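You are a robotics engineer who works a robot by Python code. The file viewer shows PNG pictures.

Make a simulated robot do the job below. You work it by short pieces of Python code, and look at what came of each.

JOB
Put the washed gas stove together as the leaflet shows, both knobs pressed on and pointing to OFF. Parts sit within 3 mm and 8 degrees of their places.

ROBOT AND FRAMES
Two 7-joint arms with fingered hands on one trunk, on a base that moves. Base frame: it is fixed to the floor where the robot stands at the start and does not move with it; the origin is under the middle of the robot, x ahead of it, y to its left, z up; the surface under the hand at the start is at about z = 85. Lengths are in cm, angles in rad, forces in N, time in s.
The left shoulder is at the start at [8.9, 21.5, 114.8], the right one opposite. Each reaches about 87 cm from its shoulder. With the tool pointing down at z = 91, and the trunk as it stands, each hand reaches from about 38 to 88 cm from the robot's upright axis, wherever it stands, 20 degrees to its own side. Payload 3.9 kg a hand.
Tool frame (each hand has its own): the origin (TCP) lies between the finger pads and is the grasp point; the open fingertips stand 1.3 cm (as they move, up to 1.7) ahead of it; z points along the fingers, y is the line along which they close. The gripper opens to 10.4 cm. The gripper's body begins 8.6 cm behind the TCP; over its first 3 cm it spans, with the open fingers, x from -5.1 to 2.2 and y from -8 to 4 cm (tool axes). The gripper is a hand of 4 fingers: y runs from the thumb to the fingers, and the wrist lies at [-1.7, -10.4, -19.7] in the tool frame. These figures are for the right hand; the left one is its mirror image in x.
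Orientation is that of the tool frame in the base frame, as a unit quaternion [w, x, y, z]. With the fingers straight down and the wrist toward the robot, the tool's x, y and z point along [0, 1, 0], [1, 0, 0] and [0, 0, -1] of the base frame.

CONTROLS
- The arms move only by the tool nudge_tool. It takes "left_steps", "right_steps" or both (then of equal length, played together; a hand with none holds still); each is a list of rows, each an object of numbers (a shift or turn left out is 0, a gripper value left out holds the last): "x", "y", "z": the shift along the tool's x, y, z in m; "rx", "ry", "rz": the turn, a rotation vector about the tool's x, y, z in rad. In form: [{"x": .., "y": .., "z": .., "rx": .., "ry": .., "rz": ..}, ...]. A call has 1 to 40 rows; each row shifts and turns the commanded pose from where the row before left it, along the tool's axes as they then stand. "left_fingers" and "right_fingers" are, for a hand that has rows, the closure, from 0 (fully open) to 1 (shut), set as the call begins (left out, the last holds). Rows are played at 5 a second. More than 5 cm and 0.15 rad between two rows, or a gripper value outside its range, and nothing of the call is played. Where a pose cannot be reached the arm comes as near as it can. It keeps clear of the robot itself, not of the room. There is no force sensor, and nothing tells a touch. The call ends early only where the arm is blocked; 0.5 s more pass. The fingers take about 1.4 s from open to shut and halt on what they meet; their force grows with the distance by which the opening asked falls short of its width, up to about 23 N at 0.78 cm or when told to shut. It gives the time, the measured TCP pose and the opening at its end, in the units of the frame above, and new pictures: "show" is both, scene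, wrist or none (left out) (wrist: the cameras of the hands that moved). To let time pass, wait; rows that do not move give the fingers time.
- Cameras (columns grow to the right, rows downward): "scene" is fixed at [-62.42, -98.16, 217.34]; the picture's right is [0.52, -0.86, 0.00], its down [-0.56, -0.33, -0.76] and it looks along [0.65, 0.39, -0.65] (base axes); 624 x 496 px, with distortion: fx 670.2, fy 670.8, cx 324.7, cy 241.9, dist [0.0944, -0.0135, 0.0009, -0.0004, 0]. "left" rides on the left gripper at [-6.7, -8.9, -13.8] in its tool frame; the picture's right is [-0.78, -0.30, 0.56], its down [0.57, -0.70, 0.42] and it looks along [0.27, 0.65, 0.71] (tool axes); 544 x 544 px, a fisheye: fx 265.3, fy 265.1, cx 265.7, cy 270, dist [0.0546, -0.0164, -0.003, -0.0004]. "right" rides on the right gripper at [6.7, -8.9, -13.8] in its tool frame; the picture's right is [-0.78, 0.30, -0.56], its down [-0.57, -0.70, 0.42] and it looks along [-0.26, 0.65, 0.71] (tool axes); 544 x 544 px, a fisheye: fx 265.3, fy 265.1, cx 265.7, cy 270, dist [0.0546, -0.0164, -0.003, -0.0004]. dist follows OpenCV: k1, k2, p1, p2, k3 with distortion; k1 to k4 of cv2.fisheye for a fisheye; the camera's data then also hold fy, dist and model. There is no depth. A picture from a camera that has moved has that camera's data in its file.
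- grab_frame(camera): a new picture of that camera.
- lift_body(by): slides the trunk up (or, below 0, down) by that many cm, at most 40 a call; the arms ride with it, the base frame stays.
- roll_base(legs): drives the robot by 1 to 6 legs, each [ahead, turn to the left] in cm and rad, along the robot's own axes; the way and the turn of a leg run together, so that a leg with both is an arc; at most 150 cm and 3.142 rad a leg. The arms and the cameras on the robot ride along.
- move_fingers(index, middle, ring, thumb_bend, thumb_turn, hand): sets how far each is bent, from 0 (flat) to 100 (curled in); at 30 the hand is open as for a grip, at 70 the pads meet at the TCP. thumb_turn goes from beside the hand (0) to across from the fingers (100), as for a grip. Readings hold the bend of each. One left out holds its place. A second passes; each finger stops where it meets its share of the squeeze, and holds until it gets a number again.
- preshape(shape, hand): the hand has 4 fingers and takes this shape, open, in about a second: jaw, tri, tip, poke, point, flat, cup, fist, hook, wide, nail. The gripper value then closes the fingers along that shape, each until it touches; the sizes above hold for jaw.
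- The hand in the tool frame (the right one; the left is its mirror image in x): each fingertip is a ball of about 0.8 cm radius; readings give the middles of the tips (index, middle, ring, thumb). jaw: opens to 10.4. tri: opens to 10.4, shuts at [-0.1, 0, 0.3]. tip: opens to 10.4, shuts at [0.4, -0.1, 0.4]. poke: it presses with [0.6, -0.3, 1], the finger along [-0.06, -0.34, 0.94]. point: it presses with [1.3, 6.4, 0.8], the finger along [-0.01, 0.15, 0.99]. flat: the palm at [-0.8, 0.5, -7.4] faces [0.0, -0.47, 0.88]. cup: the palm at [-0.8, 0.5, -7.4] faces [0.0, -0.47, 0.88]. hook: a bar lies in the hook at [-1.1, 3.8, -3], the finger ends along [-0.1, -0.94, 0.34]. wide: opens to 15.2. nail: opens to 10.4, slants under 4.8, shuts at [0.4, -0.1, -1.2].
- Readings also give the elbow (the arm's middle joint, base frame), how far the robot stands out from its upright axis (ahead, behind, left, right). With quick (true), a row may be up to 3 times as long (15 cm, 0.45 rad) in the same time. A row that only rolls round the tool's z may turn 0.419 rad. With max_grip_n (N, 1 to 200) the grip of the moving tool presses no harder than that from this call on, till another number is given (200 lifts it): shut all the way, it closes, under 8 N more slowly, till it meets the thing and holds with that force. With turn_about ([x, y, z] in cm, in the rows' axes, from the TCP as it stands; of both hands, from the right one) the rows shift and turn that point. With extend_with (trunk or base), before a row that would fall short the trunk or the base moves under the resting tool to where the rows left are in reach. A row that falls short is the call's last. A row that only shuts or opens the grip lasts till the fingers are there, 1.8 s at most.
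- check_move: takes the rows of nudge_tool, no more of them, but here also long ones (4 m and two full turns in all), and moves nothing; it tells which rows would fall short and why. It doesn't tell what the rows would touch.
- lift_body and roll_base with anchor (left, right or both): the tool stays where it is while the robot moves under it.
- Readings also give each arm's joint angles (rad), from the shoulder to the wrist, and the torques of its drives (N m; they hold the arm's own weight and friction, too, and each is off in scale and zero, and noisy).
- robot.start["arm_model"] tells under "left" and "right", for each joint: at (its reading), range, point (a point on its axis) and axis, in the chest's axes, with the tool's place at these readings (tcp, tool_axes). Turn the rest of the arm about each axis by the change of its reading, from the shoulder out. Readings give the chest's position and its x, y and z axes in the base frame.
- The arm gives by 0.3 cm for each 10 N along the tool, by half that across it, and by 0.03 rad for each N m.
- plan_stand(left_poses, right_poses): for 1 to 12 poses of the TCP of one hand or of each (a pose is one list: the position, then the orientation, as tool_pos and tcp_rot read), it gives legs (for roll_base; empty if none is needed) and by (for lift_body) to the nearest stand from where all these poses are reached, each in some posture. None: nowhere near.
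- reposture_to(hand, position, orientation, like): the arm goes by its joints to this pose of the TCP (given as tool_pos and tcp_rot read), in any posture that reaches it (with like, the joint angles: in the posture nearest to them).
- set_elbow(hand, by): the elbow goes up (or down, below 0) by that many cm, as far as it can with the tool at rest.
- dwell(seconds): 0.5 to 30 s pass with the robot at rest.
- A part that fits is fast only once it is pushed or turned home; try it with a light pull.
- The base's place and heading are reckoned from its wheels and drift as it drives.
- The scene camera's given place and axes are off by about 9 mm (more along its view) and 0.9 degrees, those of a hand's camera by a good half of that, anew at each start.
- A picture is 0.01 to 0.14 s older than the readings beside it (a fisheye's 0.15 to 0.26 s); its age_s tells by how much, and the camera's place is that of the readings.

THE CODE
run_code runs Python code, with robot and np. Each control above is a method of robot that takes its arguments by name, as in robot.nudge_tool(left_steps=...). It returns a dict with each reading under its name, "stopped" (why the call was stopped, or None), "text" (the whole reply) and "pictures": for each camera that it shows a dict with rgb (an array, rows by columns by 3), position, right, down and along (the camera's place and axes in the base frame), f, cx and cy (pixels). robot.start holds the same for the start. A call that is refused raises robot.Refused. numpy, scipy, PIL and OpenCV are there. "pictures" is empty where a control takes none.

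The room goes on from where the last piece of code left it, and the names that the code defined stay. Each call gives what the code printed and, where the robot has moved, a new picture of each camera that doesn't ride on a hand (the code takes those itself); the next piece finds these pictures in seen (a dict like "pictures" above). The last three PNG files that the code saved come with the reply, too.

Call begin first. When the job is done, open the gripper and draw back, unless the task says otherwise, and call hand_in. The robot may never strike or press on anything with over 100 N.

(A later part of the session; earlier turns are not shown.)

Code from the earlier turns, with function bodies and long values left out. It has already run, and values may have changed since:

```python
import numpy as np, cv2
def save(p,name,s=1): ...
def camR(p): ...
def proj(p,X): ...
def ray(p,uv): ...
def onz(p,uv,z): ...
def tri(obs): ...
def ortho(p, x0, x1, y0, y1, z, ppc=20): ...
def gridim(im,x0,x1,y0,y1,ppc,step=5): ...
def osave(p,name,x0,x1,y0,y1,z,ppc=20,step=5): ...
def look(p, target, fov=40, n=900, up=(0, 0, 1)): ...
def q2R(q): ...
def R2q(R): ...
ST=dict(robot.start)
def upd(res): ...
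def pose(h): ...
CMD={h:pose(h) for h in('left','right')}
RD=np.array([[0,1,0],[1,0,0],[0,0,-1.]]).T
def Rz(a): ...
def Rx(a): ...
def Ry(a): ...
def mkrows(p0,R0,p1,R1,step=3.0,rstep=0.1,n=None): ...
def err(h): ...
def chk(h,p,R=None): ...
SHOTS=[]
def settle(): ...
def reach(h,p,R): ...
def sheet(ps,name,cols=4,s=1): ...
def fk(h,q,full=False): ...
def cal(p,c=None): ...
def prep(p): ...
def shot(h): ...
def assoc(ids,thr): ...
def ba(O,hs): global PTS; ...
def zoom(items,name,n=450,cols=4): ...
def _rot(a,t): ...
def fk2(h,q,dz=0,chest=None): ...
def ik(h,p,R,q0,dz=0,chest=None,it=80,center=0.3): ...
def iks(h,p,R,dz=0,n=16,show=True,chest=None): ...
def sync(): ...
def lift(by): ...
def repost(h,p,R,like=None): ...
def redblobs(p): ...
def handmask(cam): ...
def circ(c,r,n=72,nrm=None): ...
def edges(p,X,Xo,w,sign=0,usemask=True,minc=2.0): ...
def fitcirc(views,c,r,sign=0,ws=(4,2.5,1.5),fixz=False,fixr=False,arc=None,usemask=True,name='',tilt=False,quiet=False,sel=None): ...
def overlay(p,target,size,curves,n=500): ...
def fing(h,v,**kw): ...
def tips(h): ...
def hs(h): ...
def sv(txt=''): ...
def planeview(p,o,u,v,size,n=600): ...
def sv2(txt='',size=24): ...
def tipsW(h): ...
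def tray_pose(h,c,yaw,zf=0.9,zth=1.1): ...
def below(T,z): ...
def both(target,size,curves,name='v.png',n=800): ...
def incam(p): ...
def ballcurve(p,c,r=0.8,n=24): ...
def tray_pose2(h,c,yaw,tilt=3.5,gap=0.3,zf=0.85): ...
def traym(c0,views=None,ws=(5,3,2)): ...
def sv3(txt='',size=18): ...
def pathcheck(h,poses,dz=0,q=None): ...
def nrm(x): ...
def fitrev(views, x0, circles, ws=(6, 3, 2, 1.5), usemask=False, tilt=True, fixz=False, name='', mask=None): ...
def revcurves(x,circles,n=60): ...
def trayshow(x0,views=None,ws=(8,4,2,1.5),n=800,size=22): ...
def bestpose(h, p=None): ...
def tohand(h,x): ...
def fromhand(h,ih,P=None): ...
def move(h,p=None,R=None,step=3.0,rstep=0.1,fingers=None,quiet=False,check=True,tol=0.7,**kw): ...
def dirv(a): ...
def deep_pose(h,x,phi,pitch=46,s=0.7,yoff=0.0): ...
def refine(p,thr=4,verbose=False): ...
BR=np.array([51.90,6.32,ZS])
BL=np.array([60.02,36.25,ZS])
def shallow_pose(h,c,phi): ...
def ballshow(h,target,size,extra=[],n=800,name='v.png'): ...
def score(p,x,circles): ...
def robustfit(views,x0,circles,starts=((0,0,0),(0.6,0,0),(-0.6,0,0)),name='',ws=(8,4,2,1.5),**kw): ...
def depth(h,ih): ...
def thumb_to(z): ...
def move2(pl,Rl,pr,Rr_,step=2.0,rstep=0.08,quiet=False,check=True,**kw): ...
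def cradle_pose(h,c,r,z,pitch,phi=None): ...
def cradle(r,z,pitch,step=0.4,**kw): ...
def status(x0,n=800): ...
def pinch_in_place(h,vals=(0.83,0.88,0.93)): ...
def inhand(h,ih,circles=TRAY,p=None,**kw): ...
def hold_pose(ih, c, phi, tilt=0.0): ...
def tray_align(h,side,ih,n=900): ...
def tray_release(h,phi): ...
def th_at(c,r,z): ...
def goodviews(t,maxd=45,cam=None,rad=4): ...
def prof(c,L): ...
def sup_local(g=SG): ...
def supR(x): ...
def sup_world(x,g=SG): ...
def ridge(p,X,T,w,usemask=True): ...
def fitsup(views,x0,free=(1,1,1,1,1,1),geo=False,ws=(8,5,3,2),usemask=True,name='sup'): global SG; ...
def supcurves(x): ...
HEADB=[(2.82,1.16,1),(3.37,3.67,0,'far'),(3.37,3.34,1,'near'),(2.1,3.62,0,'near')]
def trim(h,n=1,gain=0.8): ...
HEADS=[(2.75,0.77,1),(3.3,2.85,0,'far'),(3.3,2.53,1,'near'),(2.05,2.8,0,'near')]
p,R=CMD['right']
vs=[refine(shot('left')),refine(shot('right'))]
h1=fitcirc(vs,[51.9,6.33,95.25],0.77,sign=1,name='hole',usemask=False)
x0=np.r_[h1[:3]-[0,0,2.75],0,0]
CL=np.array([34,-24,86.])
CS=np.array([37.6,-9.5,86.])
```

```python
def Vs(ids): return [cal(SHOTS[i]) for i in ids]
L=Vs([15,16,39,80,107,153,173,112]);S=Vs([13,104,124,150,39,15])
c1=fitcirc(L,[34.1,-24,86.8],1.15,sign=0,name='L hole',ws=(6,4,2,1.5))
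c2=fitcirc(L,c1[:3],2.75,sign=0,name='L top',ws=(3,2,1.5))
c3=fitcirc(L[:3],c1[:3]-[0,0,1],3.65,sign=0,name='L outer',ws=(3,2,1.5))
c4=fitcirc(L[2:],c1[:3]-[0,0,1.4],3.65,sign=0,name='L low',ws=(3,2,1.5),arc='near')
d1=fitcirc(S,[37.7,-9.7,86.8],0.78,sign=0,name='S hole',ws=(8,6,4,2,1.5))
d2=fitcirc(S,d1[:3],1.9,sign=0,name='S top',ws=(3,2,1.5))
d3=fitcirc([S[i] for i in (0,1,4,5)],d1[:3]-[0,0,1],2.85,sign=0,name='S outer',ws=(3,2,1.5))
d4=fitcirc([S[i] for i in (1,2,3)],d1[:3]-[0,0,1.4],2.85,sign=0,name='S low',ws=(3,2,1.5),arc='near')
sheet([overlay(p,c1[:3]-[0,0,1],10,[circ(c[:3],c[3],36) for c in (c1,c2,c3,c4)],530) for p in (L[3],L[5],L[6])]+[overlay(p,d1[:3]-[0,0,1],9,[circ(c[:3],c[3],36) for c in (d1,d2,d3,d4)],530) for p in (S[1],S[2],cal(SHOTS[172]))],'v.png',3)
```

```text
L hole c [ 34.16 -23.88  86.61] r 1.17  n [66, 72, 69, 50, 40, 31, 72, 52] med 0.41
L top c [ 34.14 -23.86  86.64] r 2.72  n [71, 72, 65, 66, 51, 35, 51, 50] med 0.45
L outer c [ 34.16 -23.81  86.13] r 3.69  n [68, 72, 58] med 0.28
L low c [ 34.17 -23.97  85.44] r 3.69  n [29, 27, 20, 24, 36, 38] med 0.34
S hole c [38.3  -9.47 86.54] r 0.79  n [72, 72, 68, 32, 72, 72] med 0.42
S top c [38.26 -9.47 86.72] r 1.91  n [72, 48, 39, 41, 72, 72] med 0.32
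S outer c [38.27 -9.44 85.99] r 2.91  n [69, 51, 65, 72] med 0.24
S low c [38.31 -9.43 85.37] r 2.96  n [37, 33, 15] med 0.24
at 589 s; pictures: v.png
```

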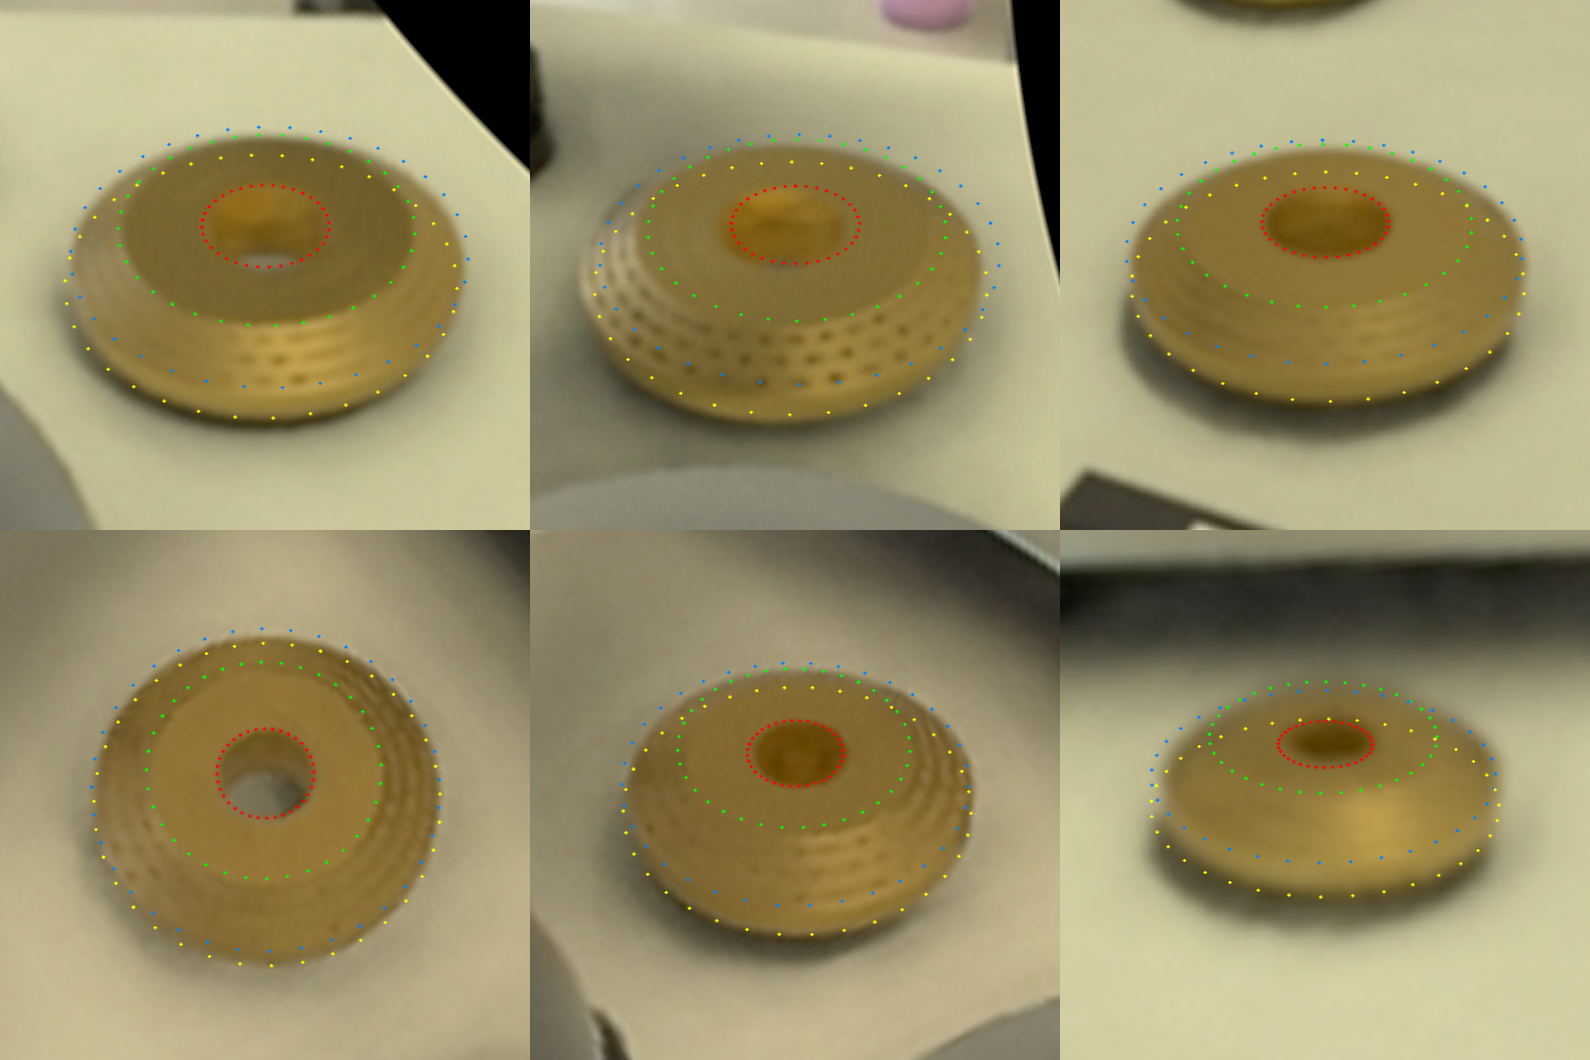

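```python
CL=np.array([34.16,-23.87,84.95]);CS=np.array([38.29,-9.46,84.95])
print(ST['chest position'],ST['trunk travel left (down, up)'],ST['stands out'])
for dz in (0,6):
  for yaw in (-15,10,40):
    print('R',dz,yaw);pathcheck('right',[([45,-10,102],Rz(yaw)@RD),(CS+[0,0,1.4],Rz(yaw)@RD)],dz=dz)
for dz in (0,6):
  for yaw in (-70,-45,-25,0):
    print('L',dz,yaw);pathcheck('left',[([48,0,104],Rz(yaw/2)@RD),(CL+[0,0,10],Rz(yaw)@RD),(CL+[0,0,1.4],Rz(yaw)@RD)],dz=dz)
```

```text
[0.02, -0.06, 122.17] [-67.5, 26.5] [59.7, 23.5, 57.3, 36.8]
R 0 -15
[ 45. -10. 102.] [ 1.34  1.22 -1.45  2.51  0.82 -1.59  1.96] err 3.36 margin 0.00 elbow [ 28. -43. 126.] wrist [ 36.  -9. 122.]
[38.3 -9.5 86.4] [ 0.4   0.87 -1.28  2.4  -0.04 -1.71  1.7 ] err 3.88 margin 0.00 elbow [ 19. -42. 104.] wrist [ 28.  -8. 106.]
R 0 10
[ 45. -10. 102.] [ 1.01  1.33 -1.16  2.51  0.74 -1.32  1.42] err 5.63 margin 0.00 elbow [ 24. -47. 122.] wrist [ 37. -14. 121.]
[38.3 -9.5 86.4] [ 0.16  0.94 -1.06  2.44 -0.04 -1.35  1.18] err 5.94 margin 0.00 elbow [ 13. -44. 103.] wrist [ 28. -13. 106.]
R 0 40
[ 45. -10. 102.] [ 0.88  1.44 -0.98  2.51  1.02 -0.96  0.76] err 1.92 margin 0.00 elbow [ 21. -49. 123.] wrist [ 39. -18. 122.]
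[38.3 -9.5 86.4] [ 0.23  1.15 -1.    2.46  0.32 -0.95  0.72] err 3.08 margin 0.00 elbow [ 14. -47. 109.] wrist [ 31. -17. 106.]
R 6 -15
[ 45. -10. 102.] [ 1.04  1.11 -1.39  2.48  0.55 -1.63  1.9 ] err 0.00 margin 0.03 elbow [ 28. -43. 124.] wrist [ 34.  -9. 122.]
[38.3 -9.5 86.4] [ 0.12  0.71 -1.15  2.21 -0.26 -1.55  1.53] err 0.00 margin 0.05 elbow [ 12. -39. 105.] wrist [ 28.  -8. 106.]
R 6 10
[ 45. -10. 102.] [ 0.8   1.22 -1.18  2.51  0.49 -1.31  1.39] err 0.00 margin 0.00 elbow [ 23. -46. 123.] wrist [ 35. -13. 122.]
[38.3 -9.5 86.4] [ 0.12  0.9  -1.12  2.28 -0.14 -1.2   1.22] err 0.00 margin 0.02 elbow [ 12. -43. 108.] wrist [ 28. -13. 106.]
R 6 40
[ 45. -10. 102.] [ 0.77  1.37 -1.1   2.48  0.79 -0.9   0.79] err 0.00 margin 0.03 elbow [ 21. -48. 126.] wrist [ 38. -18. 122.]
[38.3 -9.5 86.4] [ 0.26  1.11 -1.16  2.3   0.17 -0.81  0.8 ] err 0.00 margin 0.04 elbow [ 14. -47. 114.] wrist [ 31. -17. 106.]
L 0 -70
[ 48.   0. 104.] [ 1.67  1.12 -1.52  2.02 -1.8   0.87 -2.35] err 0.00 margin 0.28 elbow [ 31.  39. 132.] wrist [ 40.   7. 124.]
[ 34.2 -23.9  95. ] [ 1.91  0.28 -1.73  1.66 -1.75  0.53 -2.38] err 0.00 margin 0.51 elbow [ 36.  15. 132.] wrist [ 32. -13. 115.]
[ 34.2 -23.9  86.4] [ 1.85  0.12 -1.88  1.55 -1.97  0.41 -2.16] err 0.00 margin 0.52 elbow [ 36.  12. 129.] wrist [ 32. -13. 106.]
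L 0 -45
[ 48.   0. 104.] [ 1.69  1.07 -1.49  2.04 -1.91  1.03 -2.04] err 0.00 margin 0.26 elbow [ 32.  38. 132.] wrist [ 39.   6. 124.]
[ 34.2 -23.9  95. ] [ 1.95  0.2  -1.67  1.7  -2.    0.85 -1.73] err 0.00 margin 0.48 elbow [ 35.  13. 133.] wrist [ 28. -15. 115.]
[ 34.2 -23.9  86.4] [ 1.82  0.05 -1.79  1.6  -2.19  0.8  -1.61] err 0.00 margin 0.45 elbow [ 36.  10. 128.] wrist [ 28. -15. 106.]
L 0 -25
[ 48.   0. 104.] [ 1.73  1.01 -1.5   2.04 -1.96  1.15 -1.82] err 0.00 margin 0.25 elbow [ 33.  36. 133.] wrist [ 38.   4. 124.]
[ 34.2 -23.9  95. ] [ 2.02  0.09 -1.67  1.64 -1.95  1.06 -1.4 ] err 0.00 margin 0.49 elbow [ 34.   9. 134.] wrist [ 25. -18. 115.]
[ 34.2 -23.9  86.4] [ 1.88 -0.06 -1.78  1.53 -2.11  1.02 -1.3 ] err 0.00 margin 0.34 elbow [ 34.   7. 128.] wrist [ 25. -18. 106.]
L 0 0
[ 48.   0. 104.] [ 1.81  0.94 -1.56  2.01 -1.95  1.27 -1.58] err 0.00 margin 0.23 elbow [ 33.  34. 135.] wrist [ 38.   2. 124.]
[ 34.2 -23.9  95. ] [ 2.09 -0.06 -1.67  1.48 -1.77  1.28 -1.1 ] err 0.00 margin 0.34 elbow [ 32.   5. 133.] wrist [ 24. -22. 115.]
[ 34.2 -23.9  86.4] [ 1.89 -0.19 -1.77  1.36 -1.95  1.26 -1.04] err 0.00 margin 0.21 elbow [ 32.   4. 127.] wrist [ 24. -22. 106.]
L 6 -70
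[ 48.   0. 104.] [ 1.6   1.05 -1.59  2.   -1.97  0.8  -2.24] err 0.00 margin 0.31 elbow [ 32.  38. 136.] wrist [ 40.   7. 124.]
[ 34.2 -23.9  95. ] [ 1.88  0.17 -1.84  1.59 -1.9   0.44 -2.23] err 0.00 margin 0.53 elbow [ 36.  13. 136.] wrist [ 32. -13. 115.]
[ 34.2 -23.9  86.4] [ 1.68  0.04 -1.91  1.44 -2.13  0.42 -2.14] err 0.00 margin 0.45 elbow [ 36.  11. 129.] wrist [ 32. -13. 106.]
L 6 -45
[ 48.   0. 104.] [ 1.58  1.   -1.53  2.03 -2.09  0.99 -1.96] err 0.00 margin 0.29 elbow [ 33.  37. 135.] wrist [ 39.   6. 124.]
[ 34.2 -23.9  95. ] [ 1.85  0.1  -1.74  1.63 -2.14  0.83 -1.65] err 0.00 margin 0.50 elbow [ 36.  11. 135.] wrist [ 28. -15. 115.]
[ 34.2 -23.9  86.4] [ 1.66 -0.02 -1.84  1.49 -2.33  0.8  -1.59] err 0.00 margin 0.38 elbow [ 36.  10. 128.] wrist [ 28. -15. 106.]
L 6 -25
[ 48.   0. 104.] [ 1.61  0.95 -1.54  2.03 -2.12  1.12 -1.74] err 0.00 margin 0.27 elbow [ 34.  36. 136.] wrist [ 38.   4. 124.]
[ 34.2 -23.9  95. ] [ 1.92 -0.01 -1.75  1.57 -2.06  1.03 -1.33] err 0.00 margin 0.39 elbow [ 34.   8. 136.] wrist [ 25. -18. 115.]
[ 34.2 -23.9  86.4] [ 1.71 -0.14 -1.85  1.42 -2.25  1.02 -1.29] err 0.00 margin 0.26 elbow [ 34.   7. 128.] wrist [ 25. -18. 106.]
L 6 0
[ 48.   0. 104.] [ 1.7   0.87 -1.61  2.   -2.1   1.24 -1.49] err 0.00 margin 0.25 elbow [ 35.  33. 137.] wrist [ 38.   2. 124.]
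[ 34.2 -23.9  95. ] [ 1.96 -0.15 -1.74  1.4  -1.89  1.26 -1.06] err 0.00 margin 0.25 elbow [ 32.   4. 135.] wrist [ 24. -22. 115.]
[ 34.2 -23.9  86.4] [ 1.68 -0.27 -1.82  1.24 -2.11  1.27 -1.06] err 0.00 margin 0.14 elbow [ 32.   4. 127.] wrist [ 24. -22. 106.]
at 589 s; pictures: none, as the robot has not moved
```

```python
lift(6)
move('right',[54,-30,106],Rz(40)@RD@Rx(-10))
pathcheck('right',[([46,-38,98],Rz(95)@RD@Rx(-25))])
move('right',[46,-39,98],Rz(95)@RD@Rx(-25))
move('left',[46,0,106],Rz(-45)@RD,fingers=0.1)
RL=Rz(-60)@RD
move('left',CL+[0,0,12],RL)
move('left',CL+[0,0,5],RL,step=2);settle();hs('left')
CAPL=[(1.67,1.17,0),(1.67,2.72,0),(0.45,3.67,0,'near')]
CAPS=[(1.67,0.79,0),(1.67,1.91,0),(0.45,2.88,0,'near')]
a,b=ballshow('left',CL+[0,0,2],16,revcurves(np.r_[CL,0,0],CAPL))
xl=fitrev([a],np.r_[CL,0,0],CAPL,tilt=False,fixz=True,name='cap by left',usemask=True,ws=(4,2,1.5))
xr=fitrev([b],np.r_[CL,0,0],CAPL,tilt=False,fixz=True,name='cap by right',usemask=True,ws=(4,2,1.5))
```

```text
chest [0.05, 0.05, 127.97] [(array([ 0.11, -0.04,  0.22]), array([0.036, 0.224, 0.084])), (array([-0.21, -0.03,  0.25]), array([-0.087,  0.075,  0.113]))]
right at [ 53.77 -30.11 106.2 ] err [-0.23 -0.11  0.2 ] [-0.3 -0.1  0.2] w 7.89
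[ 46. -38.  98.] [ 0.25  1.11 -0.1   1.36  2.19 -1.74 -1.6 ] err 0.00 margin 0.27 elbow [ 15. -48. 116.] wrist [ 49. -56. 111.]
right at [ 45.53 -38.96  98.32] err [-0.47  0.04  0.32] [-0.   0.1  0.5] w 7.89
left at [ 45.98   0.05 106.38] err [-0.02  0.05  0.38] [0.1 0.3 0. ] w 9.42
left at [ 34.2  -23.75  97.14] err [0.04 0.12 0.19] [0.3 0.3 0. ] w 9.42
left at [ 34.08 -23.96  90.03] err [-0.08 -0.09  0.08] [0.3 0.3 0.1] w 9.42
left tri w 9.42 bend [34.0, 34.0, 95.0, 32.0, 98.0] [[-1.23, 5.37, 0.39], [1.1, 5.42, 0.42], [3.05, -0.67, -5.41], [0.13, -5.56, 0.28]]
cap by left c [ 34.08 -23.9   84.95] tilt [0. 0.] n 131 med 0.22
cap by right c [ 34.25 -23.87  84.95] tilt [0. 0.] n 105 med 0.48
at 602 s; pictures: scene, v.png
```

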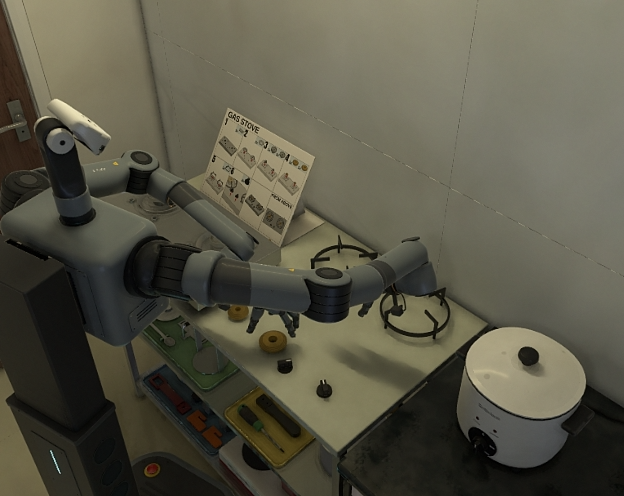

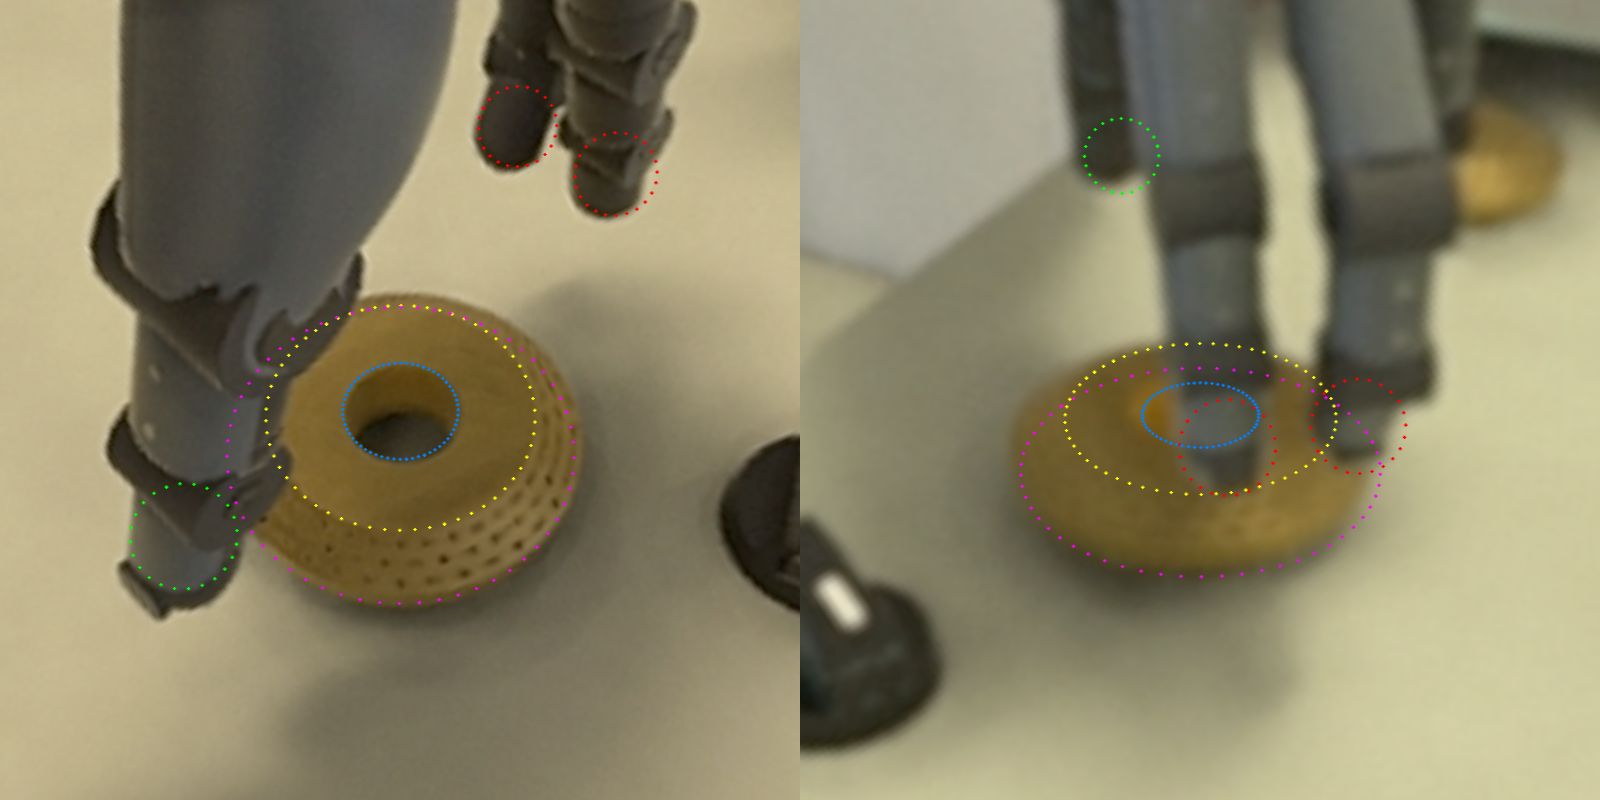

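```python
def down(h,xy,zs,R=None,thr=0.2,step=0.5):
    e0=None
    for z in zs:
        move(h,[xy[0],xy[1],z],R,step=step,quiet=True);settle()
        e,er=err(h);T=np.array(ST[h+'_joint torques'])
        if e0 is None: e0=e[2];T0=T
        print(z,e.round(2),er.round(1),ST[h+'_gripper_width'],(T-T0).round(1),tips(h)[:,2])
        if e[2]-e0>thr and np.abs(T-T0).max()>0.9: return z
    return None
fing('left',0.19)
down('left',[34.12,-23.92],[87.2,86.6,86.35,86.15,85.95])
a,b=ballshow('left',CL+[0,0,1.5],13,revcurves(np.r_[CL,0,0],CAPL))
```

```text
87.2 [-0.21  0.16  0.12] [0.2 0.2 0. ] 8.53 [0. 0. 0. 0. 0. 0. 0.] [ 0.46  0.31 -5.41  0.3 ]
86.6 [0.02 0.01 0.17] [0.2 0.2 0. ] 8.53 [-0.6 -1.3  0.4  0.2  0.1 -0.1  0.1] [ 0.46  0.31 -5.41  0.3 ]
86.35 [-0.13  0.05  0.12] [0.2 0.2 0. ] 8.53 [-0.7 -0.6 -0.   0.4  0.1 -0.  -0. ] [ 0.46  0.31 -5.41  0.3 ]
86.15 [-0.14  0.07  0.12] [0.2 0.2 0. ] 8.53 [-0.5 -1.1  0.2  0.3  0.1 -0.1  0. ] [ 0.46  0.31 -5.41  0.3 ]
85.95 [-0.06  0.25  0.39] [0.1 0.  0. ] 8.57 [-1.7 -0.7 -0.9  0.2  0.   0.2  0.1] [ 0.46  0.44 -5.41  0.3 ]
at 610 s; pictures: scene, v.png
```

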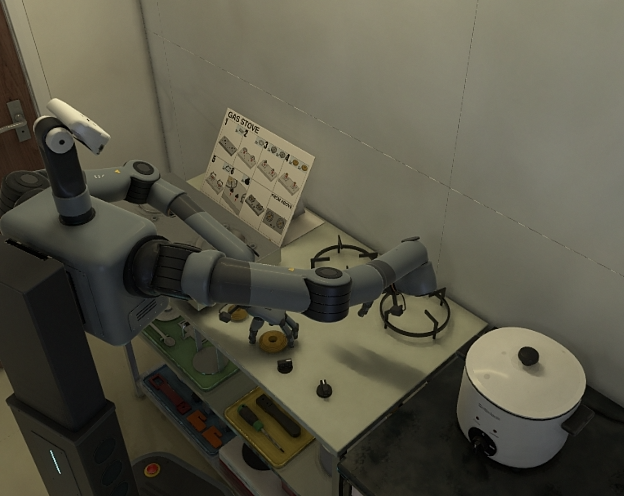

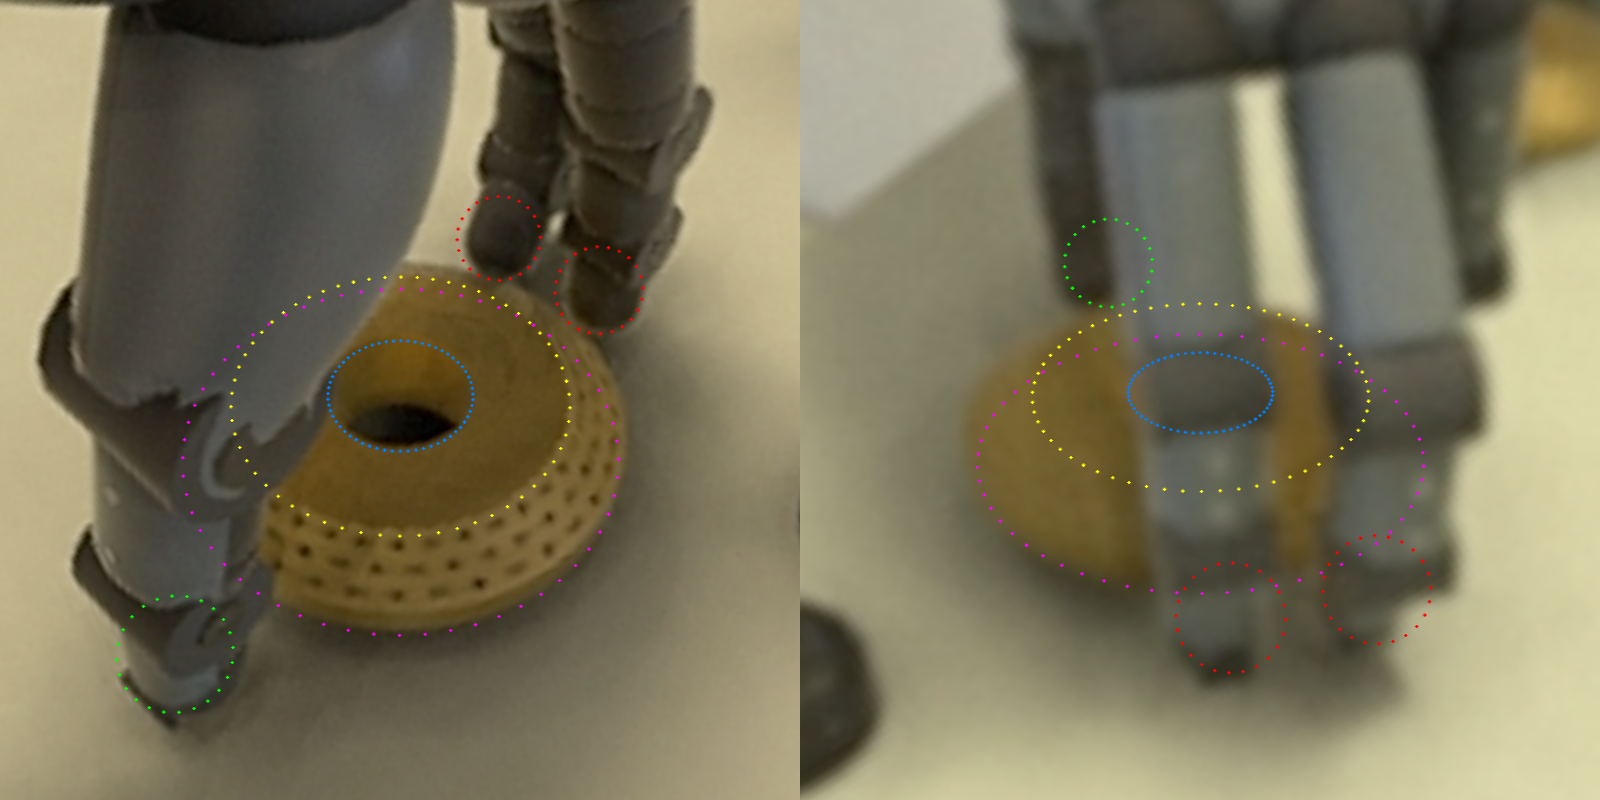

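```python
move('left',[34.12,-23.95,86.05],quiet=True)
fing('left',1.0,max_grip_n=10);settle();hs('left')
move('left',[34.12,-23.95,87.05],step=0.5);settle();hs('left');settle();hs('left')
x0=np.r_[CL+[0,0,0.9],0,0]
a,b=ballshow('left',CL+[0,0,2],13,revcurves(x0,CAPL))
```

```text
left tri w 6.77 bend [44.0, 45.0, 100.0, 44.0, 99.0] [[-1.11, 4.1, 0.36], [1.16, 4.1, 0.29], [3.0, -0.7, -6.05], [-0.01, -4.23, 0.24]]
left at [ 34.03 -23.87  87.31] err [-0.09  0.08  0.26] [0.2 0.2 0. ] w 6.74
left tri w 6.74 bend [44.0, 45.0, 100.0, 44.0, 99.0] [[-1.11, 4.1, 0.36], [1.16, 4.1, 0.29], [2.98, -0.53, -6.38], [-0.01, -4.23, 0.24]]
left tri w 6.74 bend [44.0, 45.0, 100.0, 44.0, 99.0] [[-1.11, 4.1, 0.36], [1.16, 4.1, 0.29], [2.98, -0.53, -6.38], [-0.01, -4.23, 0.24]]
at 615 s; pictures: scene, v.png
```

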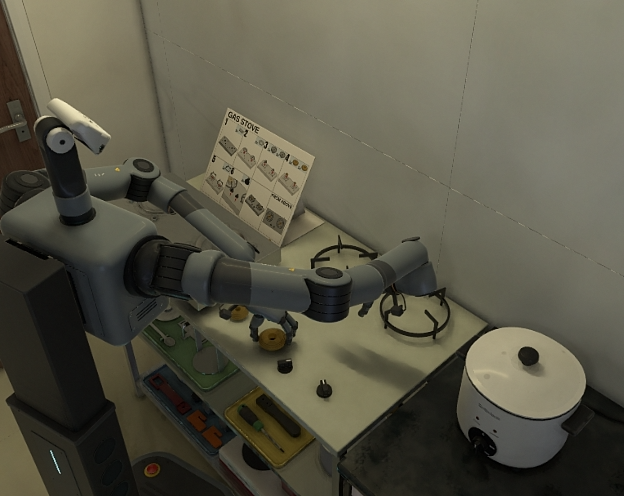

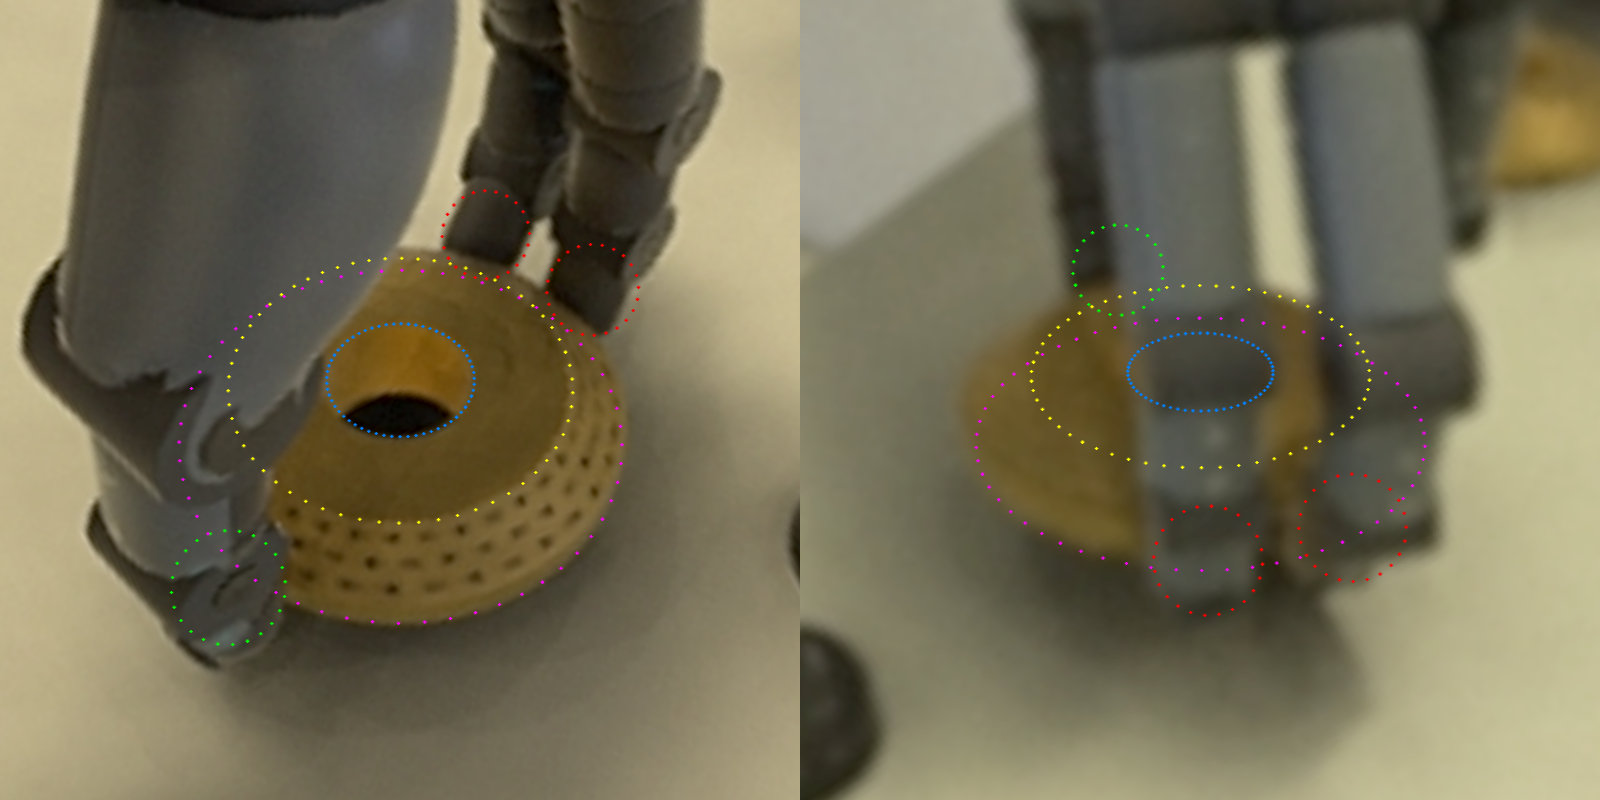

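```python
x1=fitrev([a],x0,CAPL,tilt=True,name='cap',usemask=True,ws=(3,2,1.5))
upd(robot.dwell(seconds=3));a=shot('left');hs('left')
x2=fitrev([a],x1,CAPL,tilt=True,name='cap',usemask=True,ws=(3,2,1.5))
if abs(ST['left_gripper_width']-6.74)<0.2:
    move('left',[38,-20,90],step=1.0)
    move('left',[42,-15,101],Rz(-50)@RD,step=1.5);hs('left')
    move('left',[50,15,102],Rz(-15)@RD,step=2,rstep=0.06)
    move('left',[BL[0],BL[1],99.5],Rz(10)@RD,step=2,rstep=0.06);hs('left')
    move('right',[54,-25,106],Rz(50)@RD@Rx(-15))
    move('right',[57,14,103],Rz(25)@RD@Rx(-22));settle()
    x0=np.r_[BL[0],BL[1],99.5-1.15,0,0]
    a,b=both(BL+[0,0,5],14,revcurves(x0,CAPL)+revcurves(np.r_[BL+[0,0,.2],0,0],HEADB[1:3]))
    x=robustfit([refine(a),refine(b)],x0,CAPL,name='cap',ws=(4,2,1.5))
```

```text
cap c [ 34.13 -23.85  85.86] tilt [0.9 0.9] n 96 med 0.29
left tri w 6.74 bend [45.0, 45.0, 100.0, 44.0, 99.0] [[-1.11, 4.1, 0.36], [1.13, 4.08, 0.41], [2.99, -0.44, -6.48], [-0.11, -4.26, 0.29]]
cap c [ 34.12 -23.86  85.83] tilt [1.4 0.8] n 92 med 0.26
left at [ 37.95 -19.97  90.18] err [-0.05  0.03  0.18] [0.2 0.3 0. ] w 6.74
left at [ 42.01 -14.99 101.15] err [0.01 0.01 0.15] [0.1 0.  0.1] w 6.74
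left tri w 6.74 bend [45.0, 45.0, 100.0, 44.0, 100.0] [[-1.11, 4.1, 0.36], [1.13, 4.08, 0.41], [2.99, -0.44, -6.48], [0.14, -4.18, 0.3]]
left at [ 50.    15.12 102.14] err [0.   0.12 0.14] [ 0.3  0.  -0.1] w 6.73
left at [59.95 36.37 99.65] err [-0.07  0.12  0.15] [ 0.1  0.1 -0. ] w 6.73
left tri w 6.73 bend [45.0, 45.0, 100.0, 44.0, 98.0] [[-1.11, 4.1, 0.36], [1.06, 4.02, 0.43], [2.99, -0.44, -6.48], [-0.12, -4.29, 0.3]]
right at [ 53.78 -25.09 106.31] err [-0.22 -0.09  0.31] [0.  0.  0.5] w 7.89
right at [ 56.6   14.1  103.14] err [-0.4   0.1   0.14] [-0.3  0.1  0.3] w 7.89
cap c [60.01 36.45 98.18] tilt [-0.3  1.2] score 0.51
at 635 s; pictures: scene, v.png
```

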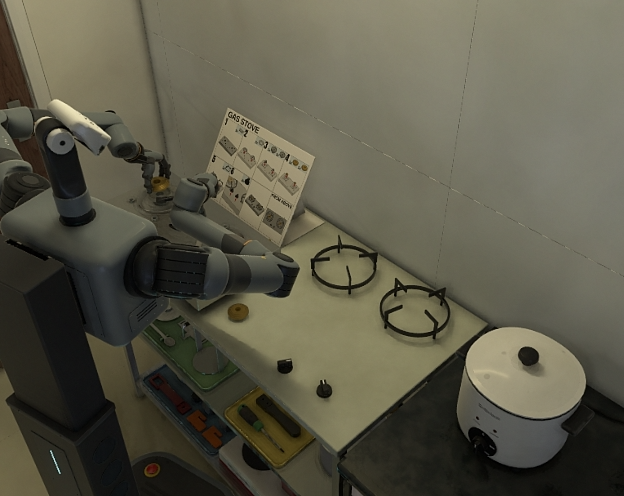

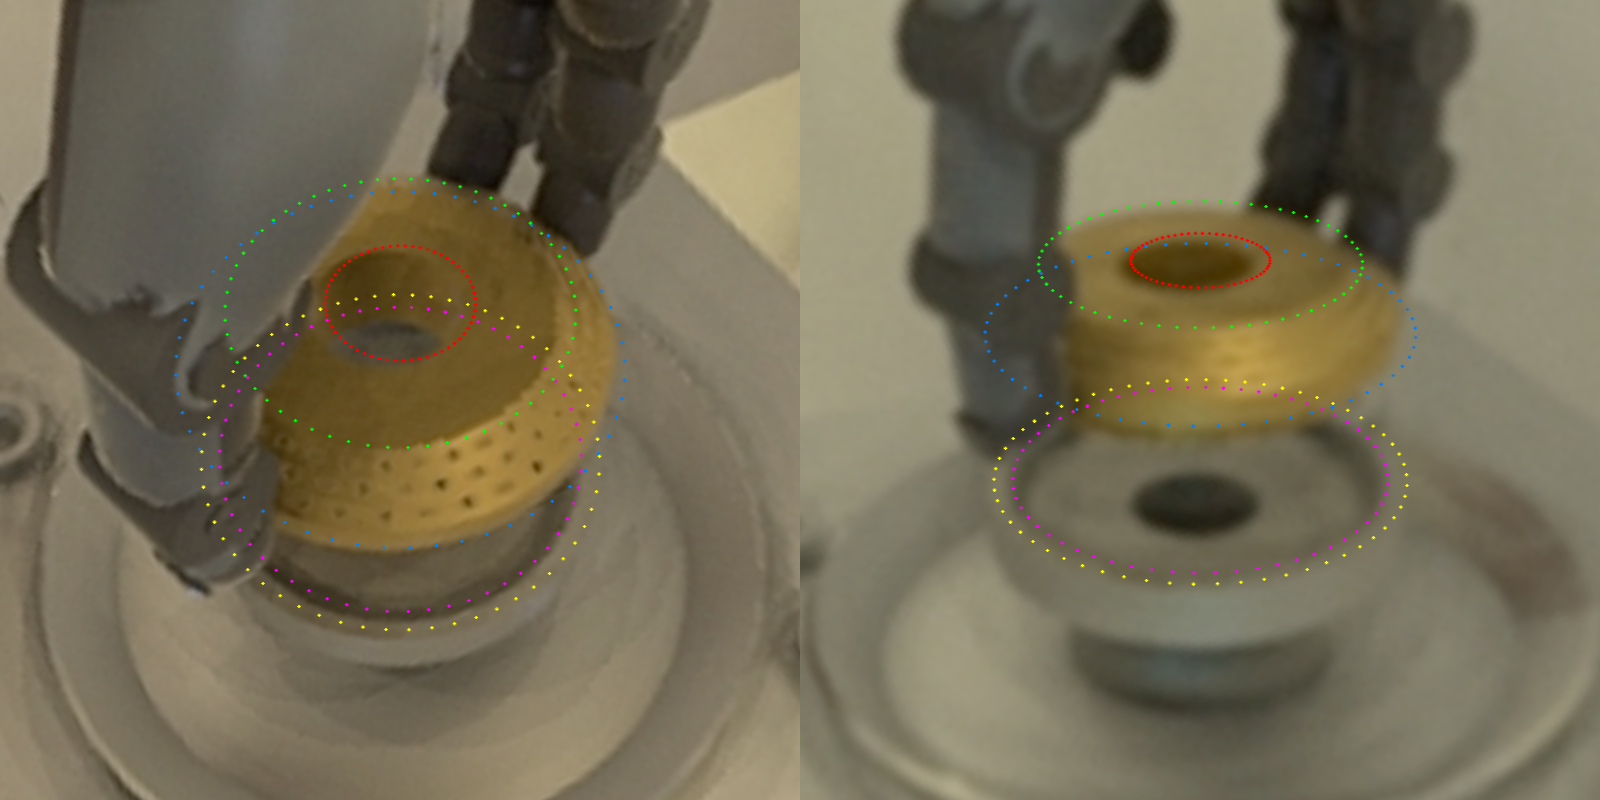

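```python
hh=fitcirc([refine(b)],[59.95,36.2,95.35],1.16,sign=1,name='head hole',usemask=False,fixz=True)
p=CMD['left'][0]+[-0.06,-0.22,-2.0]
move('left',p,step=0.6);settle()
x0=np.r_[59.95,36.2,96.2,0,0]
a,b=both(BL+[0,0,4],11,revcurves(x0,CAPL)+revcurves(np.r_[59.95,36.2,92.55,0,0],HEADB[3:]))
x=robustfit([refine(a),refine(b)],x0,CAPL,name='cap',ws=(4,2,1.5))
```

```text
head hole c [59.93 36.13 95.35] r 1.12  n [72] med 0.06
left at [59.95 36.06 97.58] err [-0.01  0.03  0.08] [ 0.1  0.2 -0. ] w 6.82
cap c [60.   36.16 96.17] tilt [0.1 0.7] score 0.52
at 637 s; pictures: scene, v.png
```

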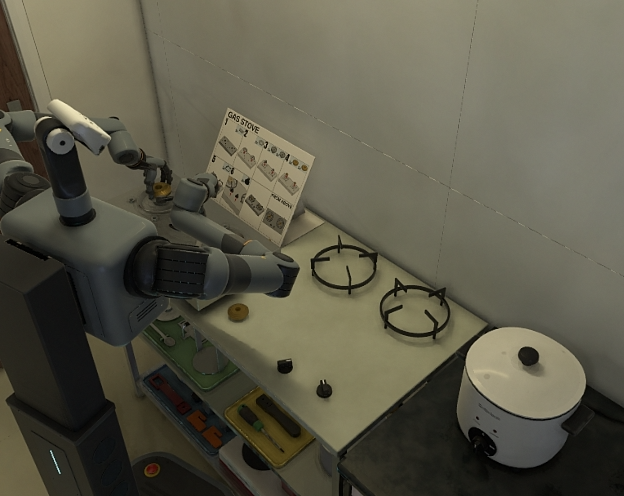

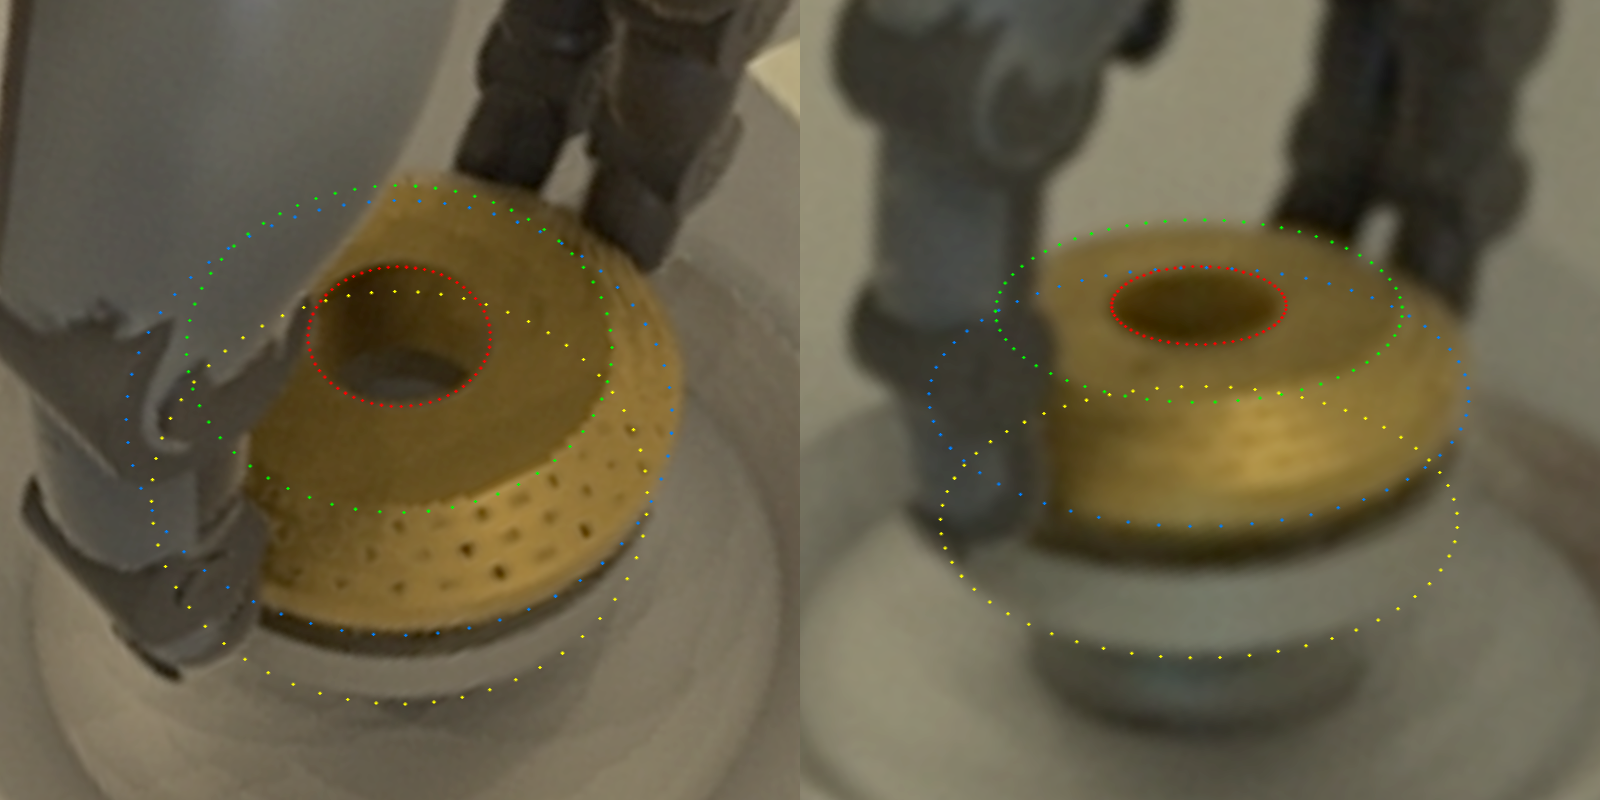

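```python
p=CMD['left'][0]+[-0.04,0.01,0]
down('left',p[:2],p[2]-np.array([0.3,0.55,0.75,0.95,1.1]),thr=0.15)
x0=np.r_[59.95,36.2,95.45,0,0]
a,b=both(BL+[0,0,4],11,revcurves(x0,CAPL)+revcurves(np.r_[59.95,36.2,92.55,0,0],HEADB[3:]))
x=robustfit([refine(a),refine(b)],x0,CAPL,name='cap',ws=(4,2,1.5))
```

```text
97.2 [-0.04  0.04  0.12] [ 0.1  0.2 -0. ] 6.77 [0. 0. 0. 0. 0. 0. 0.] [ 0.34  0.43 -6.48  0.29]
96.95 [0.1  0.04 0.11] [ 0.1  0.2 -0. ] 6.82 [ 0.2  0.6 -0.1 -0.6  0.   0.1  0. ] [ 0.43  0.43 -6.48  0.29]
96.75 [0.11 0.17 0.13] [ 0.1  0.2 -0. ] 6.77 [ 0.2  0.2 -0.4  0.2 -0.1  0.   0. ] [ 0.38  0.43 -6.48  0.29]
96.55 [ 0.13 -0.03  0.3 ] [ 0.1  0.2 -0. ] 6.77 [-1.5 -0.8 -1.8  0.3  0.1  0.4 -0.1] [ 0.38  0.43 -6.48  0.29]
cap c [60.   36.2  95.43] tilt [-0.2  0.8] score 0.53
at 642 s; pictures: scene, v.png
```

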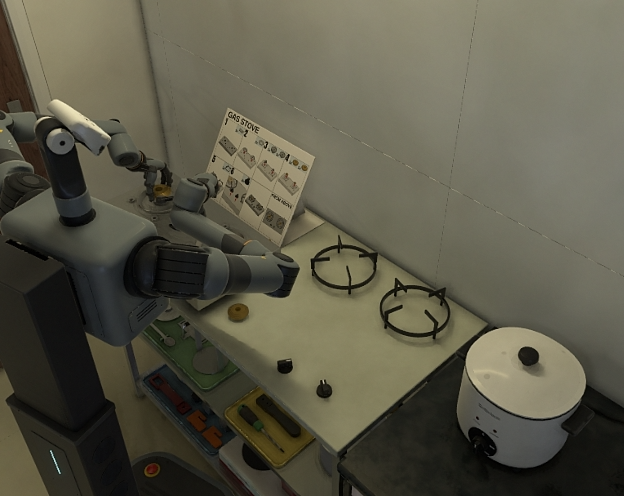

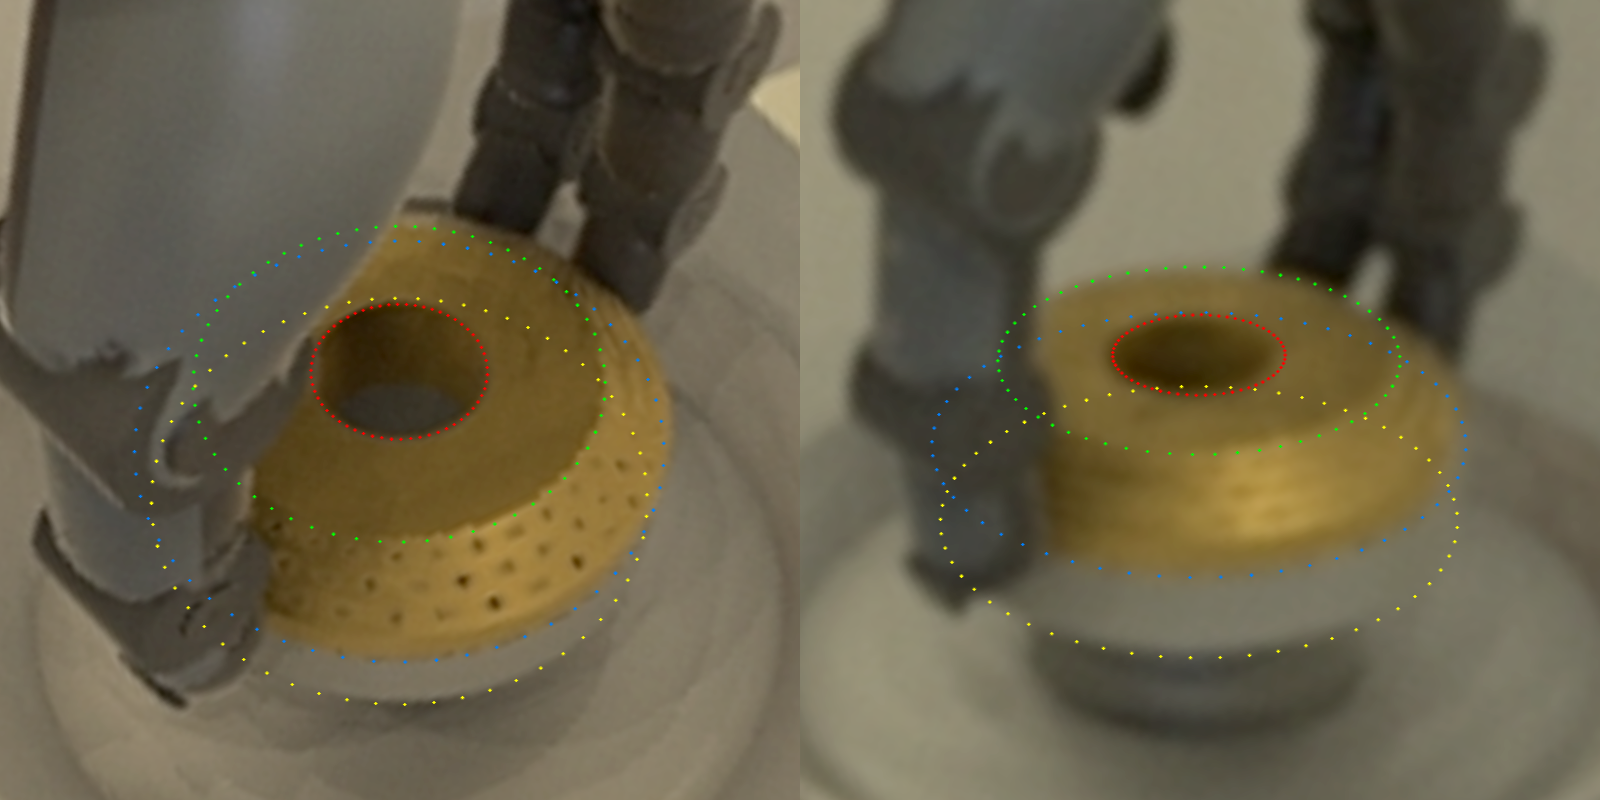

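```python
p=CMD['left'][0]
move('left',p+[0,0,0.12],quiet=True)
fing('left',0.15);settle()
move('left',p+[0,0,6.5],step=1.5);settle()
a,b=both(BL+[0,0,4],11,revcurves(x0,CAPL))
x=robustfit([refine(a),refine(b)],x0,CAPL,name='cap',ws=(4,2,1.5))
import shutil;shutil.copy('v.png','v1.png')
move('right',[54,-25,106],Rz(50)@RD@Rx(-15))
move('right',[50,-30,99],Rz(90)@RD@Rx(-25))
move('left',[48,10,105],Rz(-25)@RD,fingers=0.27)
RL=Rz(-45)@RD
move('left',CS+[0,0,16],RL)
move('left',CS+[0,0,5],RL,step=2);settle();hs('left')
a,b=ballshow('left',CS+[0,0,2],16,revcurves(np.r_[CS,0,0],CAPS))
xl=fitrev([a],np.r_[CS,0,0],CAPS,tilt=False,fixz=True,name='cap by left',usemask=True,ws=(4,2,1.5))
xr=fitrev([b],np.r_[CS,0,0],CAPS,tilt=False,fixz=True,name='cap by right',usemask=True,ws=(4,2,1.5))
```

```text
left at [ 59.86  36.22 103.25] err [-0.06  0.18  0.2 ] [ 0.1  0.2 -0. ] w 8.83
cap c [59.98 36.26 95.4 ] tilt [0.5 0.3] score 0.64
right at [ 53.72 -25.08 106.21] err [-0.28 -0.08  0.21] [ 0.2 -0.   0.3] w 7.89
right at [ 49.79 -29.96  99.46] err [-0.21  0.04  0.46] [-0.2 -0.2  0.3] w 7.89
left at [ 48.18  10.09 105.21] err [0.18 0.09 0.21] [ 0.3  0.  -0.1] w 7.3
left at [ 38.37  -9.45 101.11] err [0.08 0.01 0.16] [ 0.1 -0.2  0. ] w 7.3
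left at [38.09 -9.38 90.14] err [-0.2   0.08  0.19] [ 0.1 -0.2  0. ] w 7.3
left tri w 7.3 bend [41.0, 41.0, 95.0, 43.0, 99.0] [[-1.13, 4.51, 0.45], [1.13, 4.38, 0.41], [2.96, -0.74, -5.43], [0.02, -4.73, 0.25]]
cap by left c [38.23 -9.38 84.95] tilt [0. 0.] n 145 med 0.20
cap by right c [38.11 -9.31 84.95] tilt [0. 0.] n 146 med 0.39
at 659 s; pictures: scene, v1.png, v.png
```

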